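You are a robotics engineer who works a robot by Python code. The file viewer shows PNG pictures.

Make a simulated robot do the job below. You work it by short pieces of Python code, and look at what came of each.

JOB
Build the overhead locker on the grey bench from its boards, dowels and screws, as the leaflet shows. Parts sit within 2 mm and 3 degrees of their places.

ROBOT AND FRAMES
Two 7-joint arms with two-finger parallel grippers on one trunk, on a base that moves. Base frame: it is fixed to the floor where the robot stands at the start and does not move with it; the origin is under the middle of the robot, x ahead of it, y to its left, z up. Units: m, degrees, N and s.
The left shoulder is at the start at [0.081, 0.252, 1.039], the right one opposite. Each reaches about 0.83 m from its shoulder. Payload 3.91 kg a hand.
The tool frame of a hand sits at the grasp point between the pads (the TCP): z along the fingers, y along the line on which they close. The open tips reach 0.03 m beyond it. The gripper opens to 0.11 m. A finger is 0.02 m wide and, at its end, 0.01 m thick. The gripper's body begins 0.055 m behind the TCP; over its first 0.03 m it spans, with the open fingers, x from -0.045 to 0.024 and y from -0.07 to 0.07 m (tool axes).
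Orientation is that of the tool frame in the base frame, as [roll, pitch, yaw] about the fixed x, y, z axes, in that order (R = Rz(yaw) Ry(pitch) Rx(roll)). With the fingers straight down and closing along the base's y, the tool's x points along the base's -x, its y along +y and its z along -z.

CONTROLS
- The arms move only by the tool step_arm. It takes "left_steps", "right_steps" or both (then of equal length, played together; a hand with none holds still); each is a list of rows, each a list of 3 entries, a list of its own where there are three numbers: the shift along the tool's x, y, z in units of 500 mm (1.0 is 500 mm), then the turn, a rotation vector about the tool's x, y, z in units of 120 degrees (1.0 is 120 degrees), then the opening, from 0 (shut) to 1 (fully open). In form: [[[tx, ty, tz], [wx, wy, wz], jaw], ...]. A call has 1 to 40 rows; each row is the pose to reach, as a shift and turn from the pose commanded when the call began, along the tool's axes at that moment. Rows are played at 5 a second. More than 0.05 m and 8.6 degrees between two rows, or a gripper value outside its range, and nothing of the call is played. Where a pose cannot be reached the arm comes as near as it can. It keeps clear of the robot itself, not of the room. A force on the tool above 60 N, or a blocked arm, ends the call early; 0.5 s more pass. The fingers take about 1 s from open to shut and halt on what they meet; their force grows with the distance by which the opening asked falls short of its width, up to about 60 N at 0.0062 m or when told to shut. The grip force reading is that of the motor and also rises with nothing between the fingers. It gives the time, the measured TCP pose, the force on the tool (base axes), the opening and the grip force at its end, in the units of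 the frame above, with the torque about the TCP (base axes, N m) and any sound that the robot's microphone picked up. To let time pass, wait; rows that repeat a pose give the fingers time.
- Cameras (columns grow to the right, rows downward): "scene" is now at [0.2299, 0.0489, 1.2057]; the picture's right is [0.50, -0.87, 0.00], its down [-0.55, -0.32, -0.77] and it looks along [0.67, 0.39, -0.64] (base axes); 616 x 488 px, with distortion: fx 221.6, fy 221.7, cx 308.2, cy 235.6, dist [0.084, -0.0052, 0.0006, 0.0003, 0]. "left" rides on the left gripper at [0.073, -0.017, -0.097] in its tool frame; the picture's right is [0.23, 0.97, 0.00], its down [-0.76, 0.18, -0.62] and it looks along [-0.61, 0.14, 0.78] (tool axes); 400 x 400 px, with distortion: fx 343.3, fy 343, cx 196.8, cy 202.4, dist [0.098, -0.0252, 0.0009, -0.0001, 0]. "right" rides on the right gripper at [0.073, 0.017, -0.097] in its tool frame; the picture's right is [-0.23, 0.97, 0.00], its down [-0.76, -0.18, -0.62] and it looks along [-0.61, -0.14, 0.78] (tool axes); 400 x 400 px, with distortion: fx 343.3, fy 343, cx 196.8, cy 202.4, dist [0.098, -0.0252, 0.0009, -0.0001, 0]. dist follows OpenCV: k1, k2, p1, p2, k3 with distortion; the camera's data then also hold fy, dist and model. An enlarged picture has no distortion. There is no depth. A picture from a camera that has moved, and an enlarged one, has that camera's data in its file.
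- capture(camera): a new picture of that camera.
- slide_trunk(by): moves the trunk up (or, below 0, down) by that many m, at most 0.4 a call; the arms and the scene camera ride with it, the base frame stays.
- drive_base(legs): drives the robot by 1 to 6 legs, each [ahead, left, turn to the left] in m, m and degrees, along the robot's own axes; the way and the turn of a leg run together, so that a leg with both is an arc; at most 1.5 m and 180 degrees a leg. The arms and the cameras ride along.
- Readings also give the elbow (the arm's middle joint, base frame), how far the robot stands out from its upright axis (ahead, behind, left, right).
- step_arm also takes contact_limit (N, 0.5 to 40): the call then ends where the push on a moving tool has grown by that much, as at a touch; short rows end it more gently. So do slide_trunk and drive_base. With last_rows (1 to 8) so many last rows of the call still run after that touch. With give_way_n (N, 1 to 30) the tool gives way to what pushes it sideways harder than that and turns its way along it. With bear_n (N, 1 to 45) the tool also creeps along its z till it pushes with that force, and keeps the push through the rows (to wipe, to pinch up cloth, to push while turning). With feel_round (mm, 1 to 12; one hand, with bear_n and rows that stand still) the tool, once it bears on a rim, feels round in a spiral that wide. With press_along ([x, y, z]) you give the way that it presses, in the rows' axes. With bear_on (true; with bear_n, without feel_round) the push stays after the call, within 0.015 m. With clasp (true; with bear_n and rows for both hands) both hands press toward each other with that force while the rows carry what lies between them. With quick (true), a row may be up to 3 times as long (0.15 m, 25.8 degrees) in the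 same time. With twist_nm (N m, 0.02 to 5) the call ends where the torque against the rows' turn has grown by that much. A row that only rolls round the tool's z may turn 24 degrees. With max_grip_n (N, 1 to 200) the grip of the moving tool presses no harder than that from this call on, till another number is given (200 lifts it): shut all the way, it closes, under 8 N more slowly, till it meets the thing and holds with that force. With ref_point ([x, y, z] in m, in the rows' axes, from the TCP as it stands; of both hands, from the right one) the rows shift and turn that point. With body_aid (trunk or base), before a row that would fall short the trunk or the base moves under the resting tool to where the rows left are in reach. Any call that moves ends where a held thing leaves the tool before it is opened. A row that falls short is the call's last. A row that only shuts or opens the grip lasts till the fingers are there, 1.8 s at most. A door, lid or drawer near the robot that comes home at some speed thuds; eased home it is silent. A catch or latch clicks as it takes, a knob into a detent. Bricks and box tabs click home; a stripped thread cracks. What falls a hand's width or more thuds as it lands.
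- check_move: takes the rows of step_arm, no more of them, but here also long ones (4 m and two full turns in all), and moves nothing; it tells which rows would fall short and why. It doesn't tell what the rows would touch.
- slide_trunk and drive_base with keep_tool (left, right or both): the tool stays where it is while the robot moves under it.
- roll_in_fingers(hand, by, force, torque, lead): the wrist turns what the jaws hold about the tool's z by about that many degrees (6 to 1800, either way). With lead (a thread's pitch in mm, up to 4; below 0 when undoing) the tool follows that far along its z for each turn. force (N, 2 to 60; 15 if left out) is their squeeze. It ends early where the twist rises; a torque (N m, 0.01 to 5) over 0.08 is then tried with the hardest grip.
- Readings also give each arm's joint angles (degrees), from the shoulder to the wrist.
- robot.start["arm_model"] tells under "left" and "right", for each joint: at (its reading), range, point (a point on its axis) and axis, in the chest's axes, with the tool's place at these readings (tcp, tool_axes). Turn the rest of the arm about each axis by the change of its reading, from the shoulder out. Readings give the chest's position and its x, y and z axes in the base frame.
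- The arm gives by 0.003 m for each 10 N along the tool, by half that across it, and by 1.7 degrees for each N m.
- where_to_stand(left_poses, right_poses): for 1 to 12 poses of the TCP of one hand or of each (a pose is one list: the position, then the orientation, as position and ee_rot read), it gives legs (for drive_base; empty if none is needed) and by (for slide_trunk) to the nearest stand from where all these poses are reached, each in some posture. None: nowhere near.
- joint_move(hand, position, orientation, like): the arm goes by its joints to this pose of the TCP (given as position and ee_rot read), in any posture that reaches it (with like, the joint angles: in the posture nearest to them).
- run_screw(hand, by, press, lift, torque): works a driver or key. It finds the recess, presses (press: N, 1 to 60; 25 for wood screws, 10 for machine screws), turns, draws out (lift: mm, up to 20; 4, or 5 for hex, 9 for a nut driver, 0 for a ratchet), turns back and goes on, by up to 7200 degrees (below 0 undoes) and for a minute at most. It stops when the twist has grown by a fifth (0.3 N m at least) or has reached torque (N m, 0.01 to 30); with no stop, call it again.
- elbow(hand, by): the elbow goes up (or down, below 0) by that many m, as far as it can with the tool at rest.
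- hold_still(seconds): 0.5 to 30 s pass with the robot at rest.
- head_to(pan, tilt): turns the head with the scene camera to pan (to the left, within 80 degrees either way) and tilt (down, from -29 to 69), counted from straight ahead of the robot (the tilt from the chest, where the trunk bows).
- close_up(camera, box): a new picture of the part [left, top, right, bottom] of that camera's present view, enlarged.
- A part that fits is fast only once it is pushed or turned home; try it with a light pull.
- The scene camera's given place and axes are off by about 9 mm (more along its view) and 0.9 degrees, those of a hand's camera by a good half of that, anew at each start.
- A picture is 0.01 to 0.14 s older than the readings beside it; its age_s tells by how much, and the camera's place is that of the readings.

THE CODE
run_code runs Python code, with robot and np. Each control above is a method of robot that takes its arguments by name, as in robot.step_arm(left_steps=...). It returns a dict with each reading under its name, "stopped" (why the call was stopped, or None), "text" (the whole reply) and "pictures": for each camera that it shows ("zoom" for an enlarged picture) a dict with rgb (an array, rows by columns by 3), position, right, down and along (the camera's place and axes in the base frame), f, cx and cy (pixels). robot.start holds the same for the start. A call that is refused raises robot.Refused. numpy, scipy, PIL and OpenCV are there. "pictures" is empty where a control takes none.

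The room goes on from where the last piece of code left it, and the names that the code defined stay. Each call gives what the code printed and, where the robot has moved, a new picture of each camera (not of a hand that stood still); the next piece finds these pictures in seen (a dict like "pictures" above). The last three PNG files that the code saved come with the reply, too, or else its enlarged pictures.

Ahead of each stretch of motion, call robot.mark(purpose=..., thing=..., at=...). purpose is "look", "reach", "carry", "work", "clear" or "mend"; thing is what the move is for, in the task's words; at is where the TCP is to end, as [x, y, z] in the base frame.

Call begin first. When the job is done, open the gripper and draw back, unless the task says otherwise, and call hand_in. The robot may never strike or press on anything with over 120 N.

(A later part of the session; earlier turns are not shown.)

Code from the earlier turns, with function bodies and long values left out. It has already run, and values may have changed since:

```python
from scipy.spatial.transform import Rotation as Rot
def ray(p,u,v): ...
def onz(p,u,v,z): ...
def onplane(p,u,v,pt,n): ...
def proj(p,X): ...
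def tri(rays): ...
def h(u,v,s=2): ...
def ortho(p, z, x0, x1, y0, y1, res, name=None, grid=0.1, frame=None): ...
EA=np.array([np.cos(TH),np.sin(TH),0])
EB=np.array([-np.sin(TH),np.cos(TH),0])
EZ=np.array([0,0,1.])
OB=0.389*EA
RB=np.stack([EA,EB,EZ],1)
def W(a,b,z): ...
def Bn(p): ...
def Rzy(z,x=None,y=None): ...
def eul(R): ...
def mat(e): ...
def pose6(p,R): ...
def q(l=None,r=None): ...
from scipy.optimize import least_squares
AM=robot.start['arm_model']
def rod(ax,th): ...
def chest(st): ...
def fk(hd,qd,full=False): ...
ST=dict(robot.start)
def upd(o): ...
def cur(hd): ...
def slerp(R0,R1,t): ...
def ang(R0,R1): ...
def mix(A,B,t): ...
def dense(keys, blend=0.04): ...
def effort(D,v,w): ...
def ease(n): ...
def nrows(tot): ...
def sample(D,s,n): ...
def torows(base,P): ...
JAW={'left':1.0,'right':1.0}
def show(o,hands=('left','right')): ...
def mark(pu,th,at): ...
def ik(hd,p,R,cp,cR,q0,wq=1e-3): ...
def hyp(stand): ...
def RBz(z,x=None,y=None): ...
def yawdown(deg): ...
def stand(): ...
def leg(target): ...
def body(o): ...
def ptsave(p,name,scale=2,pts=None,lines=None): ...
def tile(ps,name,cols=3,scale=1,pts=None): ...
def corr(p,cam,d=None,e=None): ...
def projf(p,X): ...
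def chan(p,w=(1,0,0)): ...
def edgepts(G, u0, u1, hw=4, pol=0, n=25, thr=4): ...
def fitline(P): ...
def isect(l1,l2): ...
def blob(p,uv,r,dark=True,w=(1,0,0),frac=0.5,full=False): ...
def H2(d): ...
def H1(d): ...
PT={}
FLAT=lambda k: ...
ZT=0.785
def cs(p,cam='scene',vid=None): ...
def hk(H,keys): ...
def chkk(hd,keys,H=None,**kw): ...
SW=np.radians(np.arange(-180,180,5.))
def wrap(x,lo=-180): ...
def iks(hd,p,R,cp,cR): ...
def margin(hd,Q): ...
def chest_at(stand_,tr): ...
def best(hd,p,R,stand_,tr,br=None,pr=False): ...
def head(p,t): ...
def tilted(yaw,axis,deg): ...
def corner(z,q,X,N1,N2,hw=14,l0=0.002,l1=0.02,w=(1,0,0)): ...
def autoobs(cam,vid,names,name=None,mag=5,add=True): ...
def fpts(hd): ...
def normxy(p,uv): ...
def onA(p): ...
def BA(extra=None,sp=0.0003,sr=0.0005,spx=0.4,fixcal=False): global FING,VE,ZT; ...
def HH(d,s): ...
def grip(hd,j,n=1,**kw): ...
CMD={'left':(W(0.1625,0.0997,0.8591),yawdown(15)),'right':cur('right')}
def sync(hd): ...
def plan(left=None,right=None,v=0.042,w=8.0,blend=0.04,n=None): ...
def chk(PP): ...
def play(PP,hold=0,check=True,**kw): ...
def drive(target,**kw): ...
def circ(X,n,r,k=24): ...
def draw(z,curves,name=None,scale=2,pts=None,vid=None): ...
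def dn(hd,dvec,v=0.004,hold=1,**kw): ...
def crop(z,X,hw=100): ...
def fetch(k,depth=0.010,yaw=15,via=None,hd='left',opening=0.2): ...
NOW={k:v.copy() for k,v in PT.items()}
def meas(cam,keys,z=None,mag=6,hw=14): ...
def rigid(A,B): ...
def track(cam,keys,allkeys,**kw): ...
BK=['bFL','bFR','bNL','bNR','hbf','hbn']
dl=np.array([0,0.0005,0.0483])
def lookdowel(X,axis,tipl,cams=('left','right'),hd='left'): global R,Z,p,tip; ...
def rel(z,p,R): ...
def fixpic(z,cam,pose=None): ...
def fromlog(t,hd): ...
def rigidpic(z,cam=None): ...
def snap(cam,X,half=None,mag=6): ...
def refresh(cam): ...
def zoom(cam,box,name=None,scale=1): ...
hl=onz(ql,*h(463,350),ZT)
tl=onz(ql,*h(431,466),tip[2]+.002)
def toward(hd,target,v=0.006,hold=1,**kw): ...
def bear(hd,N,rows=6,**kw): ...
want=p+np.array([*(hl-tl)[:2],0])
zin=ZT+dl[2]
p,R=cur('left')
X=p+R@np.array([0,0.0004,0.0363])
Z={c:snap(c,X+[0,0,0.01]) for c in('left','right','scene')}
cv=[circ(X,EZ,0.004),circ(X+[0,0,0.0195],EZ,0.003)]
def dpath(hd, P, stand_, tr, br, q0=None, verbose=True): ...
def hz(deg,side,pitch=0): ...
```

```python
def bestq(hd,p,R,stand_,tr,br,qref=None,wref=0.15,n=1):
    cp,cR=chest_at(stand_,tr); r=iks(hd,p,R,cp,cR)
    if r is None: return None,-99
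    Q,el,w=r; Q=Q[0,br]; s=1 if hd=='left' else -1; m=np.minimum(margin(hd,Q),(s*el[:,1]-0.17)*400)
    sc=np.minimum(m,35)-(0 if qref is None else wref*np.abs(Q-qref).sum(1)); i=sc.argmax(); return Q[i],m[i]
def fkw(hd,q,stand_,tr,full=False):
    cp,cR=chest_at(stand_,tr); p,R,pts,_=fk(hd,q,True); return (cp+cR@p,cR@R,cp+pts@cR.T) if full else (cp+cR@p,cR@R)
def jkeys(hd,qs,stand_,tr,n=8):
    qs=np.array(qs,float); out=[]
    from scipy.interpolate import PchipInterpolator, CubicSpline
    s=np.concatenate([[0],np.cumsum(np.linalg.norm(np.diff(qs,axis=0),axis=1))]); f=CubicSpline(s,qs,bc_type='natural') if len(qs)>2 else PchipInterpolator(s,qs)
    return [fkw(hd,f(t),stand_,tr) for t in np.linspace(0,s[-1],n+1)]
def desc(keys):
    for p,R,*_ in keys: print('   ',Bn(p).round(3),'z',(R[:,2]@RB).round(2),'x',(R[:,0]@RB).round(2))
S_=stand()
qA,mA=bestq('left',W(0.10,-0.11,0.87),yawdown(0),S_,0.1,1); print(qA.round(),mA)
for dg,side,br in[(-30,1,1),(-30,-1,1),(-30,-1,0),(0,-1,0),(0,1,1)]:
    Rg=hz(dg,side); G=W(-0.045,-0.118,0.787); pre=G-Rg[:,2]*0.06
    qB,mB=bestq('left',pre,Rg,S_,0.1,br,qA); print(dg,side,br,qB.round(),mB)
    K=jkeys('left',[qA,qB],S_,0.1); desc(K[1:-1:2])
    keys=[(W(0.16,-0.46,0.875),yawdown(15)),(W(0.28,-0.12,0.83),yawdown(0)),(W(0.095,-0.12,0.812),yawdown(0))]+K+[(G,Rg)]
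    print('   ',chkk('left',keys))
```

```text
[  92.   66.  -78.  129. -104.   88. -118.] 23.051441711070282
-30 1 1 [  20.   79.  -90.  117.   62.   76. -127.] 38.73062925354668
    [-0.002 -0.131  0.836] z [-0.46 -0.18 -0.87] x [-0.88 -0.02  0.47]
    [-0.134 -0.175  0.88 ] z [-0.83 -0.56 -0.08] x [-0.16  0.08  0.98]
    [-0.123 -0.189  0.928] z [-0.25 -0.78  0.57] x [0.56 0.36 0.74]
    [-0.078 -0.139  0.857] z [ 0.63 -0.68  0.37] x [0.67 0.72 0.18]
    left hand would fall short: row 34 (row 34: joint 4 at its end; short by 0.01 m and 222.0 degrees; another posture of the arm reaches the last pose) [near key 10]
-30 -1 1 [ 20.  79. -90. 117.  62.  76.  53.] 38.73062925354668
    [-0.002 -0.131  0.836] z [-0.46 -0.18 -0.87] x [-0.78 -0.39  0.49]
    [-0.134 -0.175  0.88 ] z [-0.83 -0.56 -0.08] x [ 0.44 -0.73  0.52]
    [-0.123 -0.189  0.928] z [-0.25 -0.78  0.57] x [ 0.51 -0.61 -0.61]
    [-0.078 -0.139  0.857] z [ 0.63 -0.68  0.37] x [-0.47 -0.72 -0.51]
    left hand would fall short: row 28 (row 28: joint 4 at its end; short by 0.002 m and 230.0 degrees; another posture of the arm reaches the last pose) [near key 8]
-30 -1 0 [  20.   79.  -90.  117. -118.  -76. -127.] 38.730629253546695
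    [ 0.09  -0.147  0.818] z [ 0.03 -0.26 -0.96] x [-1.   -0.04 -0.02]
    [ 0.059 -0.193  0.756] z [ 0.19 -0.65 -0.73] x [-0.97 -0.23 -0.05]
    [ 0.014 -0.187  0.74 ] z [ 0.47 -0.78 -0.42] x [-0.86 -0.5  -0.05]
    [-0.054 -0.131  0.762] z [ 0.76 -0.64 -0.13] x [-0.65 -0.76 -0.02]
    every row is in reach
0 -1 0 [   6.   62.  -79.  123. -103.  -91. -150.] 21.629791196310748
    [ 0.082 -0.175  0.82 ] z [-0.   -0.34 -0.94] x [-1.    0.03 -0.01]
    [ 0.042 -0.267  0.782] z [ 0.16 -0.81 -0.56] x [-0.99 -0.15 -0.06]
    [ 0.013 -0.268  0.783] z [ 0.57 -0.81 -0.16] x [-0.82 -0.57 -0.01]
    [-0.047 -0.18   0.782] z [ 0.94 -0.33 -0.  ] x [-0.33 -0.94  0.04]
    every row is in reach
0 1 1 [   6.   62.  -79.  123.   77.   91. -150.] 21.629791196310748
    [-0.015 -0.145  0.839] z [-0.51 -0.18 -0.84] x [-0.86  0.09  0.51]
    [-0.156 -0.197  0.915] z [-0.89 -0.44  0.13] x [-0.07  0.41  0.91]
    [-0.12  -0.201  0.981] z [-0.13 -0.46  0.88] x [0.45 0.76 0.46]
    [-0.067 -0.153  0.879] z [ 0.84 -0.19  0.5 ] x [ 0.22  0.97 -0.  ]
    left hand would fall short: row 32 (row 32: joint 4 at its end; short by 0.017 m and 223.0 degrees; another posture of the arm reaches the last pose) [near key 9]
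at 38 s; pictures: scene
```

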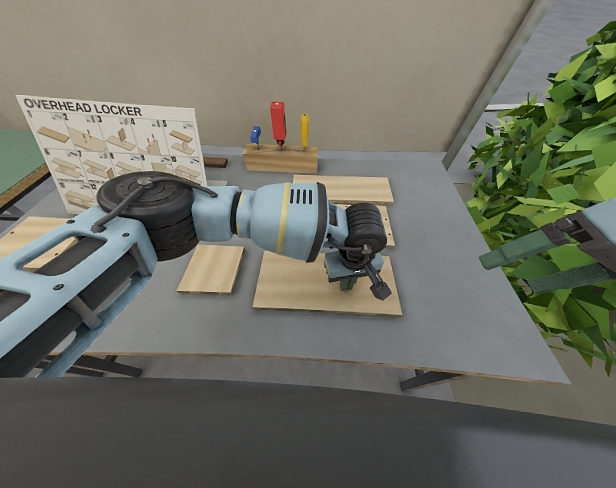

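```python
def aim(az,pitch):
    # left-hand family: camera side x stays level, to the right of the heading
    return hz(az,-1,pitch)
Rg=hz(0,-1); G=W(-0.043,-0.119,0.787)
out=[(W(0.13,-0.13,0.87),aim(-90,65)),(W(0.11,-0.19,0.878),aim(-65,35)),(W(0.01,-0.19,0.878),aim(-38,8)),(W(-0.10,-0.135,0.85),aim(-10,0),None,0.03),(W(-0.10,-0.119,0.787),Rg,None,0.02),(G,Rg)]
back=[(G+[0,0,0.07],Rg,None,0.04),(W(0.02,-0.19,0.90),aim(-38,5)),(W(0.13,-0.25,0.93),aim(-65,35)),(W(0.18,-0.38,0.97),aim(-90,70)),(W(0.19,-0.467,0.965),yawdown(0)),(W(0.19,-0.467,0.89),yawdown(0))]
pre=[(W(0.16,-0.46,0.875),yawdown(15)),(W(0.28,-0.12,0.83),yawdown(0)),(W(0.095,-0.12,0.812),yawdown(0))]
P=plan(left=pre+out+back)['left']; m,Q=dpath('left',P,stand(),0.1,1); print(m,len(P))
print(chkk('left',pre+out)); print(chkk('left',pre+out+back))
cp,cR=chest(ST); Sh=cp+cR@np.array([.02,.252,0]); print([round(np.linalg.norm(p-R[:,2]*.19-Sh),3) for p,R,_ in P][10::2])
```

```text
-3.6442325968707223 54
every row is in reach
left hand would fall short: rows 28..40 of 40 (row 28: joint 4 at its end; short by 0.023 m and 9.0 degrees; another posture of the arm reaches the last pose) [near key 10]
[np.float64(0.491), np.float64(0.414), np.float64(0.352), np.float64(0.364), np.float64(0.355), np.float64(0.33), np.float64(0.295), np.float64(0.264), np.float64(0.255), np.float64(0.272), np.float64(0.325), np.float64(0.342), np.float64(0.272), np.float64(0.254), np.float64(0.244), np.float64(0.247), np.float64(0.282), np.float64(0.322), np.float64(0.37), np.float64(0.434), np.float64(0.505), np.float64(0.524)]
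at 38 s; pictures: scene
```

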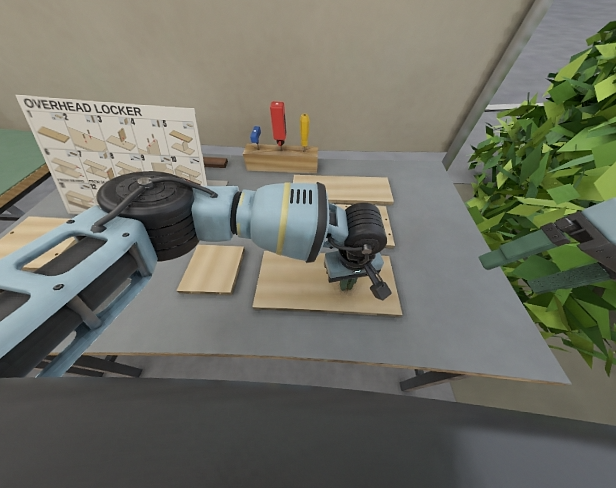

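```python
out=[(W(0.13,-0.11,0.87),aim(-90,65)),(W(0.11,-0.13,0.878),aim(-65,35)),(W(0.01,-0.12,0.878),aim(-38,8)),(W(-0.10,-0.11,0.845),aim(-15,0),None,0.03),(W(-0.10,-0.119,0.787),Rg,None,0.02),(G,Rg)]
back=[(G+[0,0,0.05],Rg,None,0.03),(W(0.03,-0.12,0.878),aim(-35,3)),(W(0.16,-0.20,0.92),aim(-65,30)),(W(0.18,-0.38,0.97),aim(-90,70)),(W(0.19,-0.467,0.965),yawdown(0)),(W(0.19,-0.467,0.89),yawdown(0))]
P=plan(left=pre+out+back)['left']; m,Q=dpath('left',P,stand(),0.1,1); print(m,len(P)); print(chkk('left',pre+out+back))
ZB=ZT-0.016
refresh('scene'); E_=[]
for b in(-0.3,-0.45,-0.6,-0.2,-0.1):
    z=snap('scene',W(-0.005,b,ZB)); q=corr(z,'scene'); u0,u1=projf(q,[W(-0.005,b+.02,ZB),W(-0.005,b-.02,ZB)])
    P_=edgepts(chan(z,(1,0,-1)),u0,u1,20,pol=1)
    if len(P_)>5: c,d_,sd=fitline(P_); E_.append(Bn(onz(q,*c,ZB))); print(E_[-1],sd)
draw(z,[[W(-0.005,b+.1,ZB),W(-0.005,b-.1,ZB)]],'a.png',1.5)
```

```text
-99.0 54
left hand would fall short: rows 18..38 of 40 (row 18: joint 7 at its end; short by 0.013 m and 6.0 degrees; another posture of the arm reaches the last pose) [near key 4]
[-0.0039 -0.2999  0.7791] 0.07261852603282325
[-0.0015 -0.4504  0.7791] 0.06472681108728269
[ 0.0007 -0.6017  0.7791] 0.09908317162257786
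[-0.0054 -0.2001  0.7791] 0.0797532225127813
[-0.007  -0.1007  0.7791] 0.06625271922566713
at 38 s; pictures: scene, a.png
```

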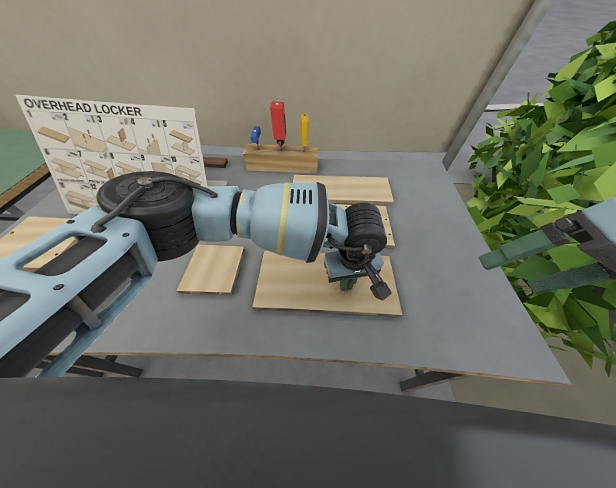

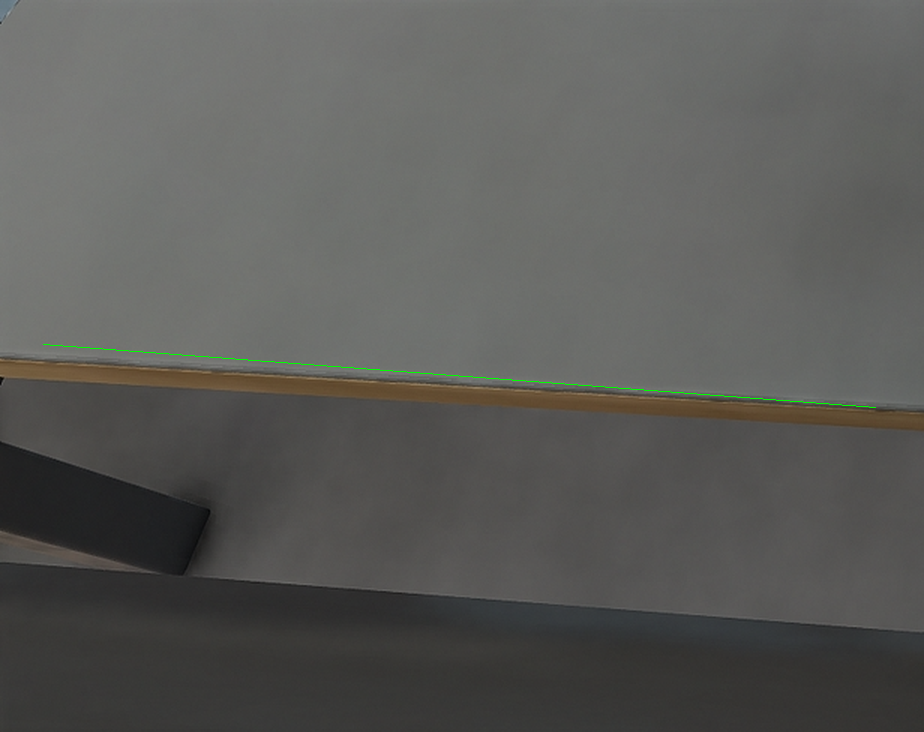

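```python
def edge(b): return -0.0085-0.0154*b
mark('clear','dowel',cur('left')[0]+[0,0,0.04])
o=grip('left',0.2)
Rk=yawdown(0.9); c0=CMD['left'][0]; zt=ZB+0.0045+0.03
mark('reach','divider',W(0.281,-0.120,zt))
o=play(plan(left=[(np.array([c0[0],c0[1],0.885]),None,0.2,0.025),(W(0.281,-0.120,0.875),Rk,0.7,0.035),(W(0.281,-0.120,zt+0.003),Rk,0.7)]),hold=1)
```

```text
t 39.1 stopped: None
left B [ 0.156  -0.4672  0.8298] rpyB [-179.9   -0.5 -164.9] F [ 0.5 -0.9 -0.4] T [ 0.02  0.01 -0.01] gap 0.022 gf 0.2 q [107.5, 0.8, -99.9, 86.0, -98.4, 79.4, -78.3] elb [ 0.111 -0.17   1.08 ]
left joints allow a turn about the tool's z of: [90.0, -270.0]
t 42.3 stopped: None
left B [ 0.28   -0.1198  0.8135] rpyB [-180.    -0.2 -179. ] F [-0.2 -0.9  0. ] T [-0.02  0.04 -0.03] gap 0.0769 gf 0.1 q [106.7, 42.1, -98.2, 83.3, -95.6, 74.5, -136.7] elb [0.041 0.058 1.089]
left joints allow a turn about the tool's z of: [30.0, -310.0]
 err mm [-1.   0.2 -3.1] deg [-0.   0.2  0.1]
at 42 s; pictures: scene, left
```

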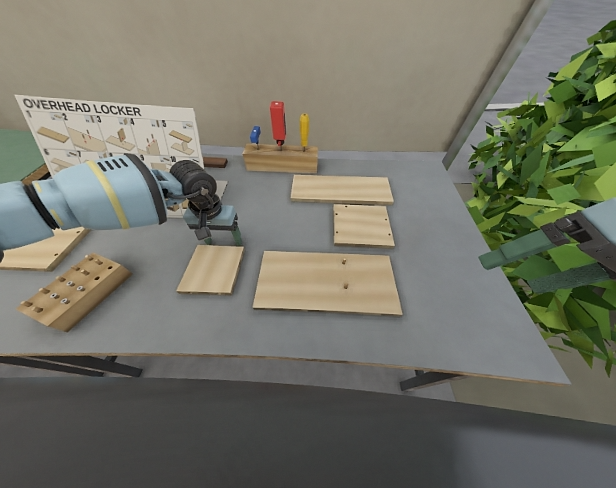

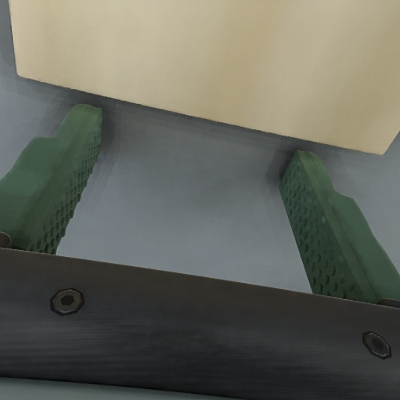

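```python
CMD['left']=(CMD['left'][0]-[0,0,0.003],CMD['left'][1])
refresh('left'); autoobs('left','l5',['dFL','dFR'])
tg=W(0.0915,-0.1225,zt)
mark('work','divider',tg)
o=play(plan(left=[(tg,None)],v=0.022),hold=1)
DK=['dFL','dFR','dNL','dNR']
for k in DK: NOW[k]=PT[k]+(-0.179*EA-0.002*EB)
refresh('scene');refresh('left'); m=meas('scene',DK,hw=25); print({k:Bn(v) for k,v in m.items()})
m2=meas('left',DK,mag=4,hw=30); print({k:Bn(v) for k,v in m2.items()})
```

```text
left l5 [('dFL', [6.2, 5.7])]
t 45.1 stopped: None
left B [ 0.0921 -0.122   0.8134] rpyB [ 180.    -0.1 -178.9] F [ 0.5 -1.2  0.4] T [ 0.01 -0.03 -0.02] gap 0.0769 gf 0.2 q [104.8, 62.6, -104.0, 126.9, -109.4, 74.2, -111.4] elb [-0.047  0.137  1.095]
left joints allow a turn about the tool's z of: [60.0, -290.0]
 err mm [ 0.6  0.5 -0.2] deg [-0.   0.1  0.2]
{}
{'dFL': array([ 0.081 , -0.0558,  0.795 ])}
at 45 s; pictures: scene, left, 239_zoom.png, 240_zoom.png, 241_zoom.png
```

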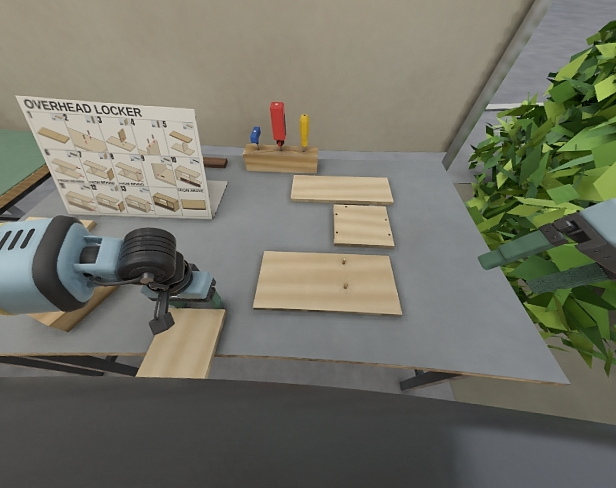

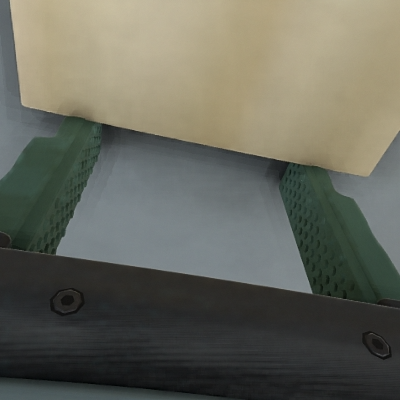

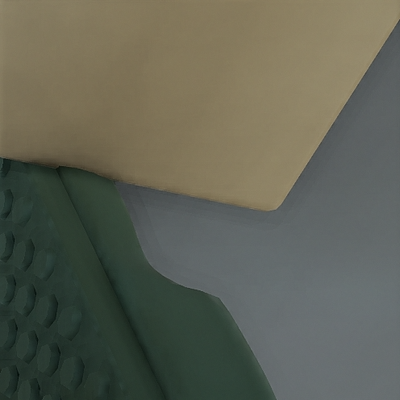

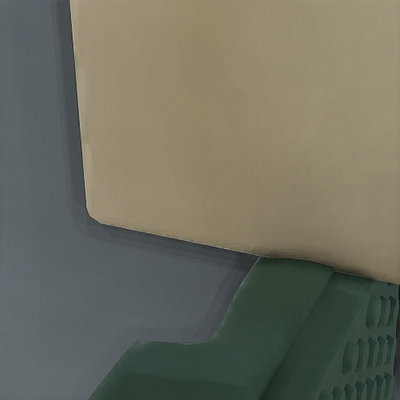

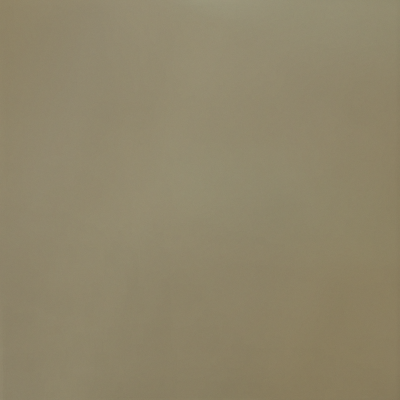

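```python
def handpts(p,R,gap=0.11,extra=None):
    L=[[x,y,z] for x in(-.01,.01) for y in(-gap/2-.012,gap/2+.012) for z in(0.03,-0.05)]+[[x,y,z] for x in(-.045,.024) for y in(-.07,.07) for z in(-.055,-.11)]+[[.095,y,z] for y in(-.035,.035) for z in(-.08,-.125)]+[[x,y,-.19] for x in(-.05,.05) for y in(-.05,.05)]
    if extra is not None: L+=list(extra)
    return p+np.array(L)@R.T
def benchclear(P,gap=0.05,top=0.797,extra=None):
    out=[]
    for p,R,*_ in P:
        B=(handpts(p,R,gap,extra)-OB)@RB; out.append(np.min(np.maximum(B[:,2]-top,-0.06-B[:,0])))
    return np.round(out,3)
Rg=hz(0.9,-1); G=W(-0.043,-0.122,0.787)
cand={}
for nm,(b1,b2,az1,az2) in {'A':(-0.19,-0.19,-65,-38),'B':(-0.17,-0.16,-55,-32),'C':(-0.15,-0.14,-45,-25),'D':(-0.18,-0.17,-60,-30),'E':(-0.16,-0.16,-50,-22)}.items():
    for a1 in(0.11,0.15):
        out=[(W(0.115,-0.125,0.86),slerp(Rk,aim(az1,35),0.15),0.6),(W(a1,b1,0.875),aim(az1,35),0.5),(W(0.03,b2,0.875),aim(az2,6)),(W(-0.10,-0.13,0.84),aim(-6,0),None,0.03),(W(-0.10,-0.122,0.787),Rg)]
        P=plan(left=out)['left']; cand[nm,a1]=out
        print(nm,a1,len(P),chk({'left':P})[:150],min(round(np.linalg.norm(p-R[:,2]*.19-Sh),3) for p,R,_ in P),benchclear(P)[2:].min())
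```

```text
A 0.11 20 every row is in reach 0.269 -0.0
A 0.15 20 every row is in reach 0.269 0.0
B 0.11 20 every row is in reach 0.268 0.004
B 0.15 20 every row is in reach 0.27 0.004
C 0.11 20 every row is in reach 0.261 0.006
C 0.15 20 every row is in reach 0.265 0.006
D 0.11 20 every row is in reach 0.264 0.005
D 0.15 20 every row is in reach 0.265 0.005
E 0.11 20 every row is in reach 0.255 0.006
E 0.15 20 every row is in reach 0.258 0.006
at 45 s; pictures: scene
```

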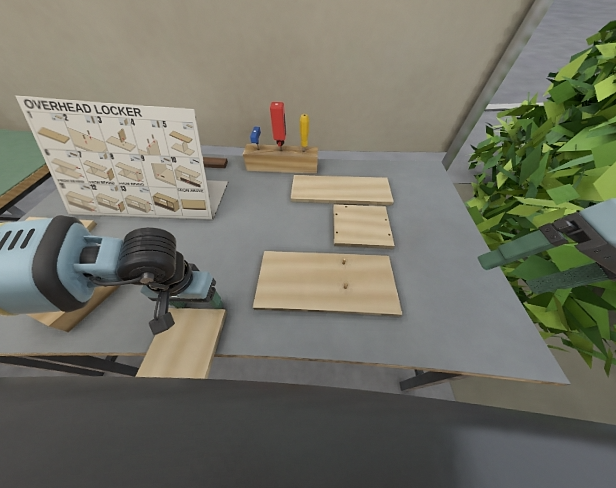

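```python
out=[(W(0.115,-0.125,0.862),slerp(Rk,aim(-58,35),0.15),0.6),(W(0.145,-0.17,0.885),aim(-58,35),0.5),(W(0.03,-0.16,0.885),aim(-36,4),0.45),(W(-0.112,-0.125,0.845),aim(-8,0),None,0.03),(W(-0.106,-0.122,0.787),Rg)]
PP=plan(left=out); P=PP['left']
print(chk(PP),[round(float(np.linalg.norm(p-R[:,2]*.19-Sh)),3) for p,R,_ in P],benchclear(P))
mark('reach','divider',G)
if benchclear(P)[2:].min()>0.008: o=play(PP,hold=1)
```

```text
every row is in reach [0.339, 0.339, 0.339, 0.338, 0.337, 0.336, 0.335, 0.333, 0.325, 0.311, 0.294, 0.281, 0.274, 0.271, 0.271, 0.28, 0.297, 0.329, 0.352, 0.359] [-0.007  0.013  0.026  0.029  0.03   0.031  0.033  0.036  0.038  0.04   0.042  0.036  0.028  0.019  0.008  0.027  0.016  0.019  0.017  0.016]
at 45 s; pictures: scene
```

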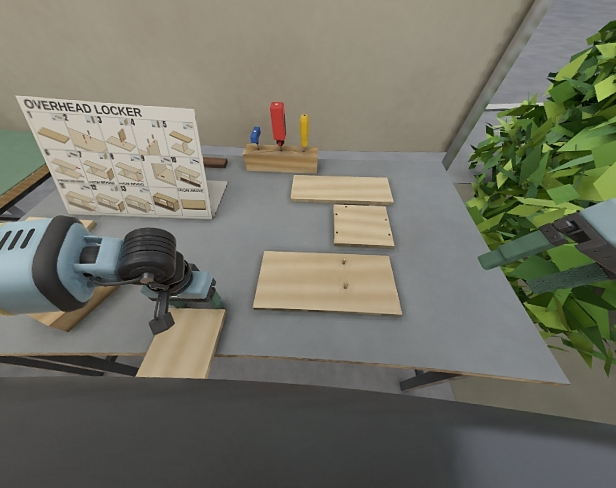

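```python
out[2]=(W(0.025,-0.155,0.891),aim(-38,4),0.45)
PP=plan(left=out); print(benchclear(PP['left'])[2:].min())
o=play(PP,hold=1)
```

```text
0.011
NOT PLAYED: left hand would fall short: row 15, 16, 17, 18, 19, 20 (row 15: the arm would meet the robot's body; short by 0.019 m and 4.0 degrees; another posture of the arm reaches the last pose)
Traceback (most recent call last):
  File "code45", line 4, in <module>
    o=play(PP,hold=1)
  File "code24", line 25, in play
    if 'every row' not in t: print('NOT PLAYED:',t); raise RuntimeError('check')
                                                     ^^^^^^^^^^^^^^^^^^^^^^^^^^^
RuntimeError: check
at 45 s; pictures: scene
```

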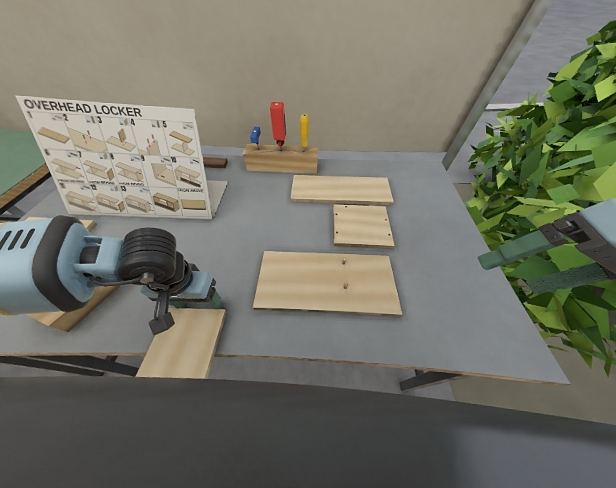

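```python
rng=np.random.default_rng(0)
def jit(keys,s=0.006,sd=2.5):
    return [(k[0]+rng.normal(0,s,3),Rot.from_rotvec(np.radians(rng.normal(0,sd,3))).as_matrix()@k[1])+tuple(k[2:]) for k in keys[:-1]]+[keys[-1]]
def robust(hd,keys,n=8,**kw): return sum('every row' in chk(plan(**{hd:jit(keys)},**kw)) for _ in range(n))
res=[]
for az1,b1,az2,b2,a2 in[(-58,-0.17,-30,-0.16,0.04),(-58,-0.19,-32,-0.18,0.05),(-50,-0.17,-28,-0.16,0.06),(-55,-0.19,-26,-0.17,0.07),(-65,-0.20,-35,-0.19,0.05)]:
    out=[(W(0.115,-0.125,0.862),slerp(Rk,aim(az1,35),0.15),0.6),(W(0.15,b1,0.885),aim(az1,35),0.5),(W(a2,b2,0.882),aim(az2,3),0.45),(W(-0.112,-0.125,0.85),aim(-6,-4),None,0.03),(W(-0.106,-0.122,0.787),Rg)]
    P=plan(left=out)['left']; res.append(out)
    print(az1,b1,az2,b2,robust('left',out),min(round(np.linalg.norm(p-R[:,2]*.19-Sh),3) for p,R,_ in P),benchclear(P)[2:].min())
```

```text
-58 -0.17 -30 -0.16 8 0.272 0.004
-58 -0.19 -32 -0.18 8 0.272 0.002
-50 -0.17 -28 -0.16 8 0.275 0.002
-55 -0.19 -26 -0.17 8 0.273 -0.0
-65 -0.2 -35 -0.19 8 0.273 0.002
at 45 s; pictures: scene
```

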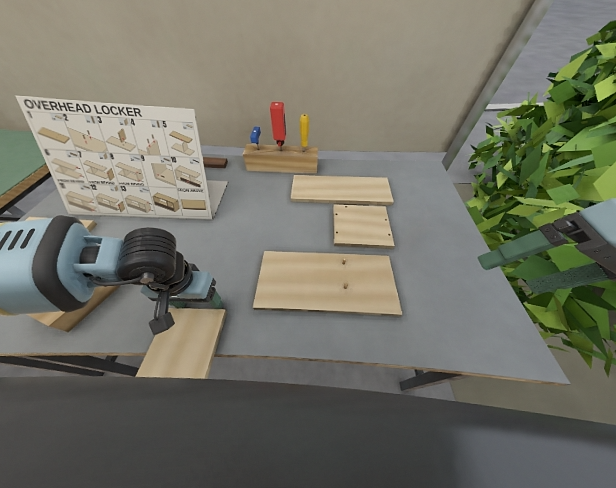

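```python
out=[(W(0.115,-0.125,0.862),slerp(Rk,aim(-58,35),0.15),0.6),(W(0.15,-0.17,0.885),aim(-58,35),0.5),(W(0.04,-0.155,0.888),aim(-30,2),0.45),(W(-0.115,-0.115,0.866),aim(-9,-3),None,0.03),(W(-0.106,-0.122,0.787),Rg)]
PP=plan(left=out); P=PP['left']; rb=robust('left',out); cl=benchclear(P)[2:].min()
print(rb,min(round(np.linalg.norm(p-R[:,2]*.19-Sh),3) for p,R,_ in P),cl)
if rb>=7 and cl>=0.007: o=play(PP,hold=1)
```

```text
7 0.269 0.011
t 52.0 stopped: None
left B [-0.1071 -0.1204  0.7885] rpyB [-90.1  -0.3 -88.9] F [-0.3 -0.5  0.2] T [-0.   -0.04  0.  ] gap 0.0491 gf 0.0 q [-42.4, 22.5, -10.6, 122.8, -142.6, -45.1, -120.4] elb [-0.496 -0.025  0.998]
left joints allow a turn about the tool's z of: [70.0, -320.0]
 err mm [-1.1  1.6  1.5] deg [-0.3   0.09  0.2 ]
at 52 s; pictures: scene, left
```

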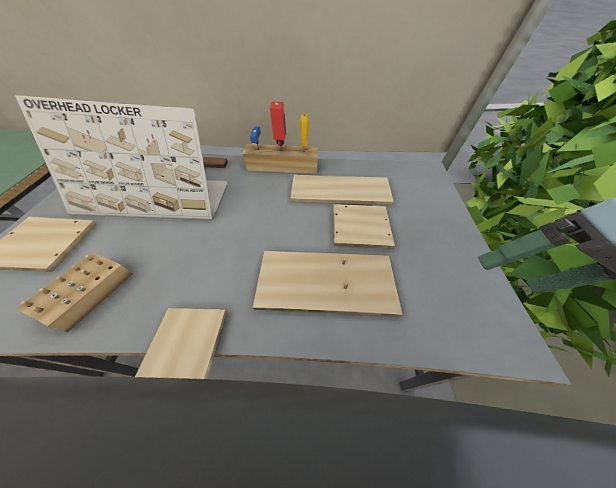

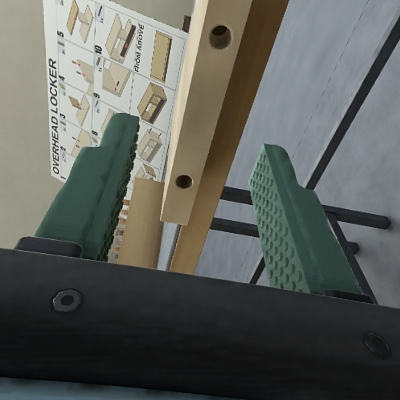

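```python
refresh('scene');refresh('left')
track('scene',['dFL','dFR'],DK)
for k in DK: print(k,Bn(NOW[k]))
nl,nr=NOW['dNL'],NOW['dNR']; u=(nl-nr)/np.linalg.norm(nl-nr); nrm=np.cross(u,EZ); print(np.linalg.norm(nl-nr),np.linalg.norm(NOW['dFL']-nl))
mid=(nl+nr)/2-[0,0,.008]; H1_,H2_=mid+u*.035,mid-u*.035
z1=snap('left',H1_,mag=4); z2=snap('left',H2_,mag=4)
cv=[circ(H1_,nrm,.005),circ(H2_,nrm,.005),np.array([nl,nr,nr-[0,0,.016],nl-[0,0,.016],nl])]
tile([draw(z1,cv,None,2),draw(z2,cv,None,2)],'a.png',2)
```

```text
['dFL', 'dFR'] turn 0.11 shift [ 0.5 -0.2  0. ] res 0.15
dFL [ 0.0801 -0.0563  0.795 ]
dFR [ 0.0824 -0.1854  0.7951]
dNL [-0.0574 -0.0589  0.7951]
dNR [-0.0552 -0.1879  0.795 ]
0.1289699315005282 0.13744321161604392
at 52 s; pictures: a.png
```

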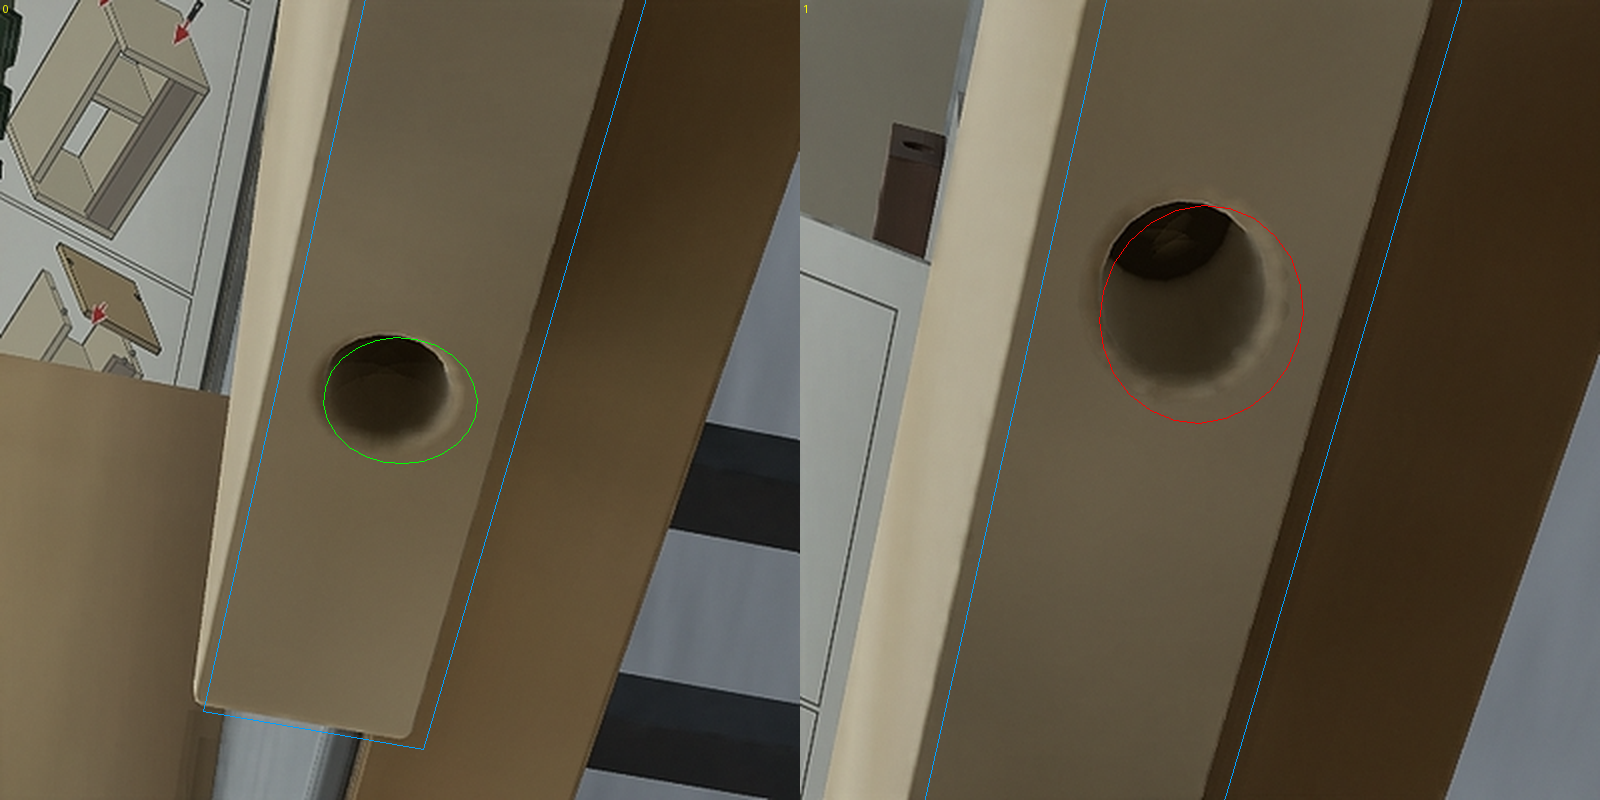

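```python
G=W(-0.0435,-0.1238,0.7878)
o=toward('left',G,v=0.025)
```

```text
t 53.1 stopped: None
left B [-0.0426 -0.1246  0.7861] rpyB [-90.1  -0.3 -88.9] F [ 0.3 -0.5  0.5] T [-0.    0.01 -0.01] gap 0.0491 gf 0.0 q [-33.1, 18.9, -8.5, 124.4, -138.3, -33.3, -124.3] elb [-0.478 -0.041  0.953]
left joints allow a turn about the tool's z of: [70.0, -320.0]
 err mm [-0.2  0.7 -0.2] deg [-0.3   0.09  0.2 ]
   left over [-0.9  0.8  1.7]
at 53 s; pictures: scene, left
```

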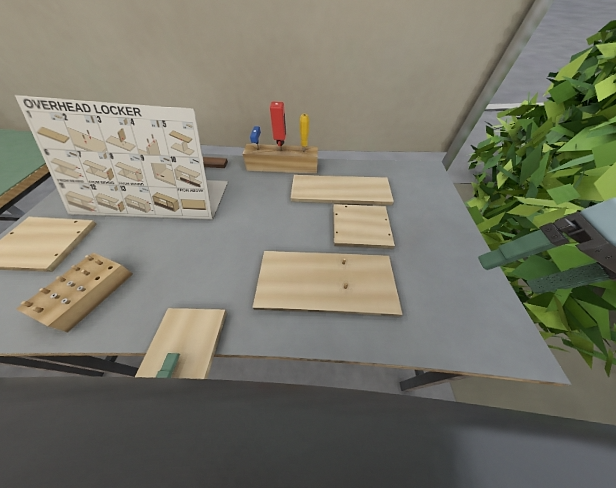

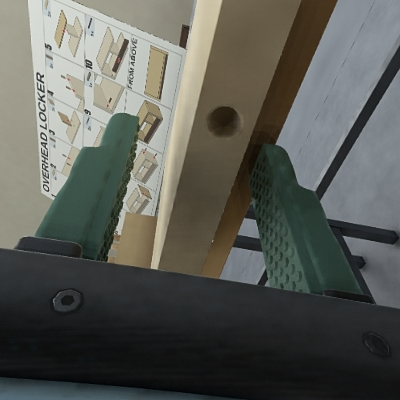

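```python
o=play(plan(left=[(CMD['left'][0]+[0,0,0.002],None,0.2)],n=2),check=False); o=grip('left',0.0)
p,R=cur('left'); DIV={k:R.T@(NOW[k]+[0,0,0.0007]-p) for k in DK}; print(DIV)
divx=[[x,y,0.126] for x in(-.065,.065) for y in(-.008,.008)]
refresh('scene'); track('scene',['bFL','bFR','bNL','bNR'],BK)
dd=NOW['hbf']-NOW['hbn']; yb=np.degrees(np.arctan2(dd@EB,dd@EA)); cB=(NOW['hbf']+NOW['hbn'])/2; print(yb,Bn(cB))
c0=CMD['left'][0]
for yw in(180,0):
  for mid in(0,1):
    Rf=yawdown(yw+yb)
    back=[(c0+[0,0,0.045],None,None,0.03),(W(0.10,-0.13,0.878),aim(0 if yw else -25,5)),(W(0.19,-0.20-0.04*mid,0.925),rod(EZ,np.radians(20*mid))@aim(0 if yw else -50,45)),(W(0.19,-0.38,0.975),slerp(aim(0,80),Rf,0.6)),(cB+[0,0,0.175],Rf,None,0.02),(cB+[0,0,0.157],Rf)]
    P=plan(left=back)['left']; print(yw,mid,len(P),chk({'left':P})[:200],dpath('left',P,stand(),0.1,0)[0],benchclear(P,0.016,0.78,divx)[3:].min())
```

```text
t 53.8 stopped: None
left B [-0.043 -0.125  0.789] rpyB [-90.3  -0.2 -88.9] F [0.3 0.  0.8] T [-0.04  0.    0.  ] gap 0.0221 gf 0.1 q [-33.4, 18.9, -8.4, 124.8, -138.2, -33.1, -124.5] elb [-0.476 -0.042  0.957]
left joints allow a turn about the tool's z of: [70.0, -320.0]
 err mm [-0.6  0.3  0.7] deg [-0.21  0.3   0.2 ]
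t 54.4 stopped: None
left B [-0.0432 -0.1251  0.7886] rpyB [-90.3  -0.1 -88.9] F [-0.4  0.1  0.7] T [0.03 0.03 0.  ] gap 0.0154 gf 60.2 q [-33.4, 18.9, -8.4, 124.8, -138.3, -33.1, -124.5] elb [-0.476 -0.042  0.957]
left joints allow a turn about the tool's z of: [70.0, -320.0]
{'dFL': array([-0.0663, -0.0079,  0.1245]), 'dFR': array([ 0.0627, -0.0077,  0.1243]), 'dNL': array([-0.0664, -0.0072, -0.0129]), 'dNR': array([ 0.0626, -0.007 , -0.0132])}
['bFL', 'bFR', 'bNL', 'bNR'] turn 0.25 shift [1.4 0.1 0. ] res 0.45
1.4910779834123287 [ 0.1911 -0.4672  0.7952]
180 0 25 left hand would fall short: row 7, 8, 9, 10, 11, 12, 13, 14, 15 (row 7: joint 4, 7 at its end; short by 0.009 m and 3.0 degrees; another posture of the arm reaches the last pose) -1.7198790188988653 0.009
180 1 24 left hand would fall short: row 8 (row 8: joint 4, 7 at its end; short by 0.016 m and 5.0 degrees; another posture of the arm reaches the last pose) 0.23909946441375496 0.008
0 0 22 every row is in reach 8.929214250847707 0.009
0 1 22 every row is in reach 3.2750807651345326 0.009
at 54 s; pictures: scene, left, 322_zoom.png, 323_zoom.png, 324_zoom.png
```

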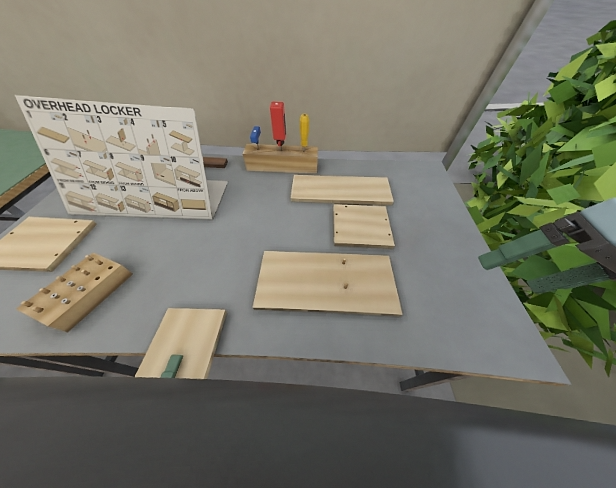

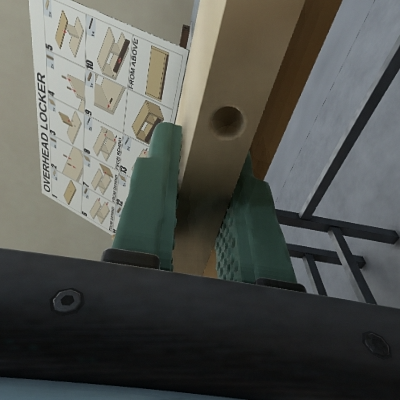

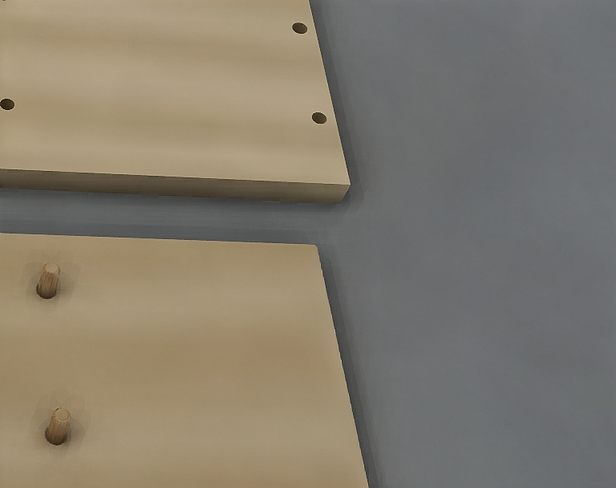

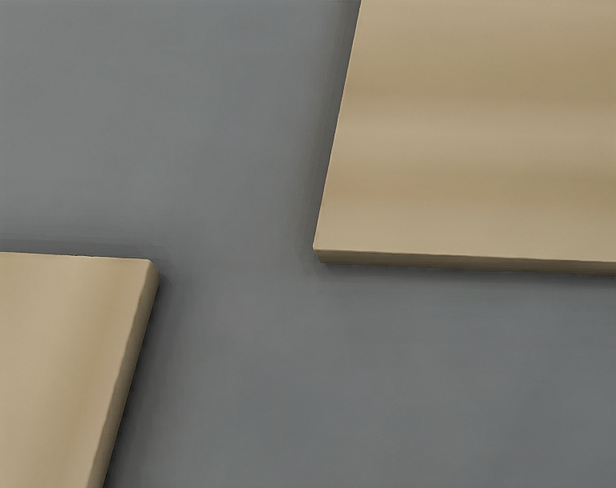

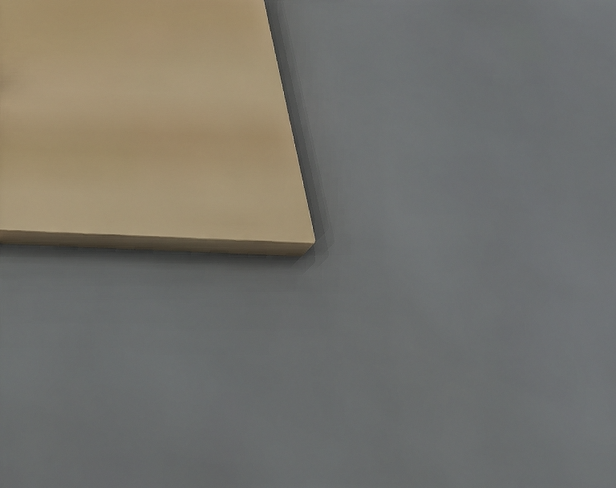

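```python
S_=stand(); q0=np.array(ST['left_joint angles'])
hov=cB+[0,0,0.165]
for yw in(180,):
    qF,mF=bestq('left',W(0.19,-0.42,0.975),yawdown(yw+yb),S_,0.1,0,[110,0,-97,80,85,-85,-100]); print(qF.round(),mF)
from scipy.optimize import minimize
def optpath(hd,qa,qb,S_,tr,cost_extra,nv=3,n=24,init=None):
    from scipy.interpolate import CubicSpline
    cp,cR=chest_at(S_,tr); Rg_=AM[hd]['Rg']; s=1 if hd=='left' else -1; ts=np.linspace(0,1,n); kn=np.linspace(0,1,nv+2)
    def curve(x): return CubicSpline(kn,np.vstack([qa,x.reshape(nv,7),qb]),bc_type='natural')(ts)
    def res(x):
        Q=curve(x); r=[np.diff(Q,axis=0).ravel()*0.01]; Ps=[]
        for q in Q:
            p,R,pts,_=fk(hd,q,True); pw=cp+cR@p; Rw=cR@R; Ps.append((pw,Rw))
            r.append([max(0,0.22-s*pts[3,1])*20,max(0,q[3]-134)*0.1,max(0,25-abs(q[5]))*0.06]); r.append(cost_extra(pw,Rw,cp+pts@cR.T))
        r.append(np.maximum(0,18-np.minimum(Q-Rg_[:,0],Rg_[:,1]-Q))[:,[0,1,2,4,5,6]].ravel()*0.05)
        r.append(np.diff([p for p,_ in Ps],axis=0).ravel()*3); r.append([ang(Ps[i][1],Ps[i+1][1])*0.02 for i in range(n-1)])
        return np.concatenate([np.ravel(x) for x in r])
    x0=np.linspace(qa,qb,nv+2)[1:-1].ravel() if init is None else np.ravel(init)
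    sol=least_squares(res,x0,x_scale=20,max_nfev=40); Q=curve(sol.x)
    return Q,[fkw(hd,q,S_,tr) for q in Q],sol.cost
def ce(p,R,pts):
    B=(handpts(p,R,0.016,divx)-OB)@RB
    return [max(0,0.035-np.min(np.maximum(B[:,2]-0.78,-0.02-B[:,0])))*60, max(0,np.max(np.minimum(B[:,0]-0.30,B[:,1]+0.12)))*40]
qa,_=bestq('left',c0+[0,0,0.06],CMD['left'][1],S_,0.1,0,q0); print(qa.round())
Q,K,c=optpath('left',qa,qF,S_,0.1,ce); print(c); print(Q[::3].round()); desc(K[::3])
back=[(c0+[0,0,0.05],CMD['left'][1],None,0.02)]+K[1:]+[(cB+[0,0,0.175],yawdown(180+yb),None,0.02),(cB+[0,0,0.157],yawdown(180+yb))]
P=plan(left=back)['left']; print(len(P),chk({'left':P}),benchclear(P,0.016,0.78,divx))
```

```text
[127.   8. -98.  90. 101. -83. -99.] 31.477668568397434
[ -39.   15.   -4.  137. -139.  -25. -126.]
0.6683326394404911
[[ -39.   15.   -4.  137. -139.  -25. -126.]
 [ -18.   11.  -37.  134. -127.  -46. -143.]
 [   4.   10.  -57.  132. -105.  -65. -153.]
 [  27.   14.  -60.  133.  -67.  -81. -153.]
 [  52.   20.  -58.  131.  -26.  -92. -142.]
 [  77.   22.  -63.  122.   10.  -97. -125.]
 [  99.   20.  -75.  110.   44.  -96. -110.]
 [ 117.   14.  -89.   98.   78.  -89. -102.]]
    [-0.043 -0.125  0.848] z [1.   0.02 0.  ] x [ 0.02 -1.   -0.  ]
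    [-0.005 -0.243  0.907] z [0.95 0.18 0.23] x [ 0.08 -0.91  0.41]
    [ 0.026 -0.299  0.934] z [0.95 0.26 0.14] x [ 0.09 -0.7   0.71]
    [ 0.106 -0.304  0.916] z [ 0.98  0.18 -0.13] x [ 0.2  -0.48  0.86]
    [ 0.187 -0.312  0.924] z [ 0.92  0.02 -0.39] x [ 0.38 -0.3   0.88]
    [ 0.234 -0.338  0.945] z [ 0.78 -0.08 -0.62] x [ 0.59 -0.21  0.78]
    [ 0.242 -0.366  0.956] z [ 0.55 -0.07 -0.83] x [ 0.82 -0.16  0.56]
    [ 0.212 -0.399  0.961] z [ 0.22 -0.02 -0.98] x [ 0.97 -0.1   0.22]
26 every row is in reach [-0.004  0.021  0.024  0.01   0.019  0.033  0.036  0.05   0.059  0.064  0.067  0.054  0.042  0.036  0.035  0.035  0.035  0.035  0.035  0.036  0.039  0.048
  0.061  0.066  0.054  0.046]
at 54 s; pictures: scene
```

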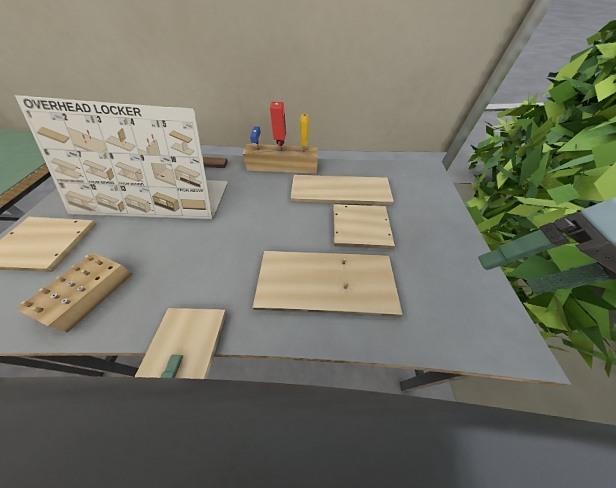

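```python
Rf=yawdown(180+yb); ctr=np.array([-0.0018,0,0.125]); base=cB-Rf@ctr
K2=[K[i] for i in(3,6,9,12,15,18,21)]
back=[(c0+[0,0,0.055],CMD['left'][1],None,0.02)]+[(p+[0,0,0.006],R) for p,R in K2]+[(base+[0,0,0.052],Rf,None,0.02),(base+[0,0,0.033],Rf)]
PP=plan(left=back); rb=robust('left',back); print(rb,benchclear(PP['left'],0.016,0.78,divx))
mark('carry','divider',base)
if rb>=7: o=play(PP,hold=2)
```

```text
8 [-0.004  0.021  0.028  0.015  0.023  0.037  0.038  0.051  0.062  0.071  0.075  0.062  0.051  0.044  0.04   0.04   0.04   0.039  0.04   0.042  0.046  0.053
  0.061  0.055  0.047]
t 62.8 stopped: None
left B [ 0.1929 -0.4672  0.9524] rpyB [179.8   0.1   1.5] F [-0.   0.5 -1.9] T [-0.04  0.   -0.01] gap 0.0154 gf 59.6 q [99.9, -2.2, -67.9, 82.2, 69.3, -109.1, -101.0] elb [ 0.102 -0.184  1.053]
left joints allow a turn about the tool's z of: [70.0, -270.0]
 err mm [ 0.  -0.1 -0.8] deg [-0.2   0.09  0.01]
at 63 s; pictures: scene, left
```

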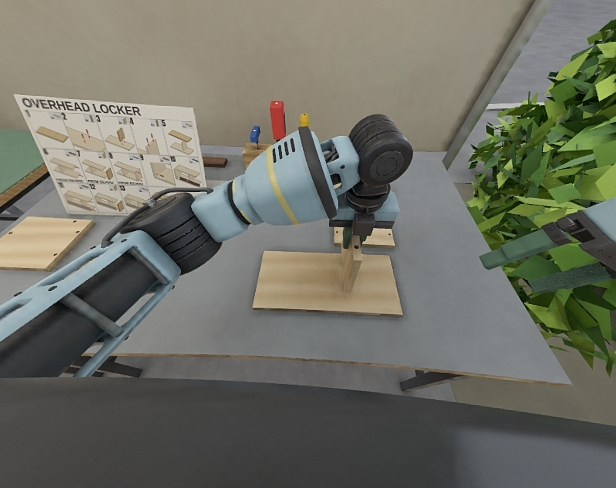

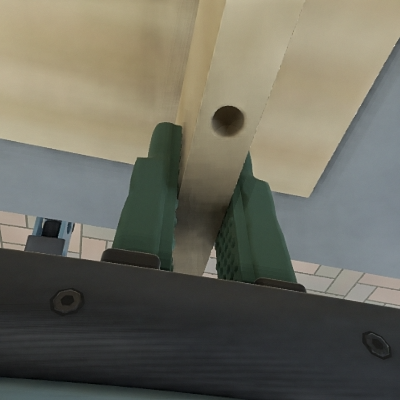

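```python
for c in('scene','left','right'): refresh(c)
def box(c,R,hs):
    V=np.array([[x,y,z] for x in(-1,1) for y in(-1,1) for z in(-1,1)])*hs@R.T+c
    return V[[0,1,3,2,0,4,5,1,5,7,3,7,6,2,6,4]]
p,R=cur('left'); dc=p+R@np.array([-0.0018,0,0.056])
def dow(X,ax,l0=0,l1=0.0195): return np.vstack([circ(X+ax*l0,ax,.004),circ(X+ax*l1,ax,.003)])
cv=[box(dc,R,np.array([.065,.008,.069])),dow(NOW['hbf'],EZ),dow(NOW['hbn'],EZ)]
zs=[snap('right',NOW['hbn']+[0,0,.025]-EA*.012,mag=5),snap('right',NOW['hbf']+[0,0,.025]+EA*.012,mag=5),snap('scene',NOW['hbn']+[0,0,.025])]
draw(zs[0],cv,'a.png',2.2);draw(zs[1],cv,'b.png',2.2);draw(crop(zs[2],NOW['hbn']+[0,0,.03],120),cv,'c.png',4);
```

```text
at 63 s; pictures: a.png, b.png, c.png
```

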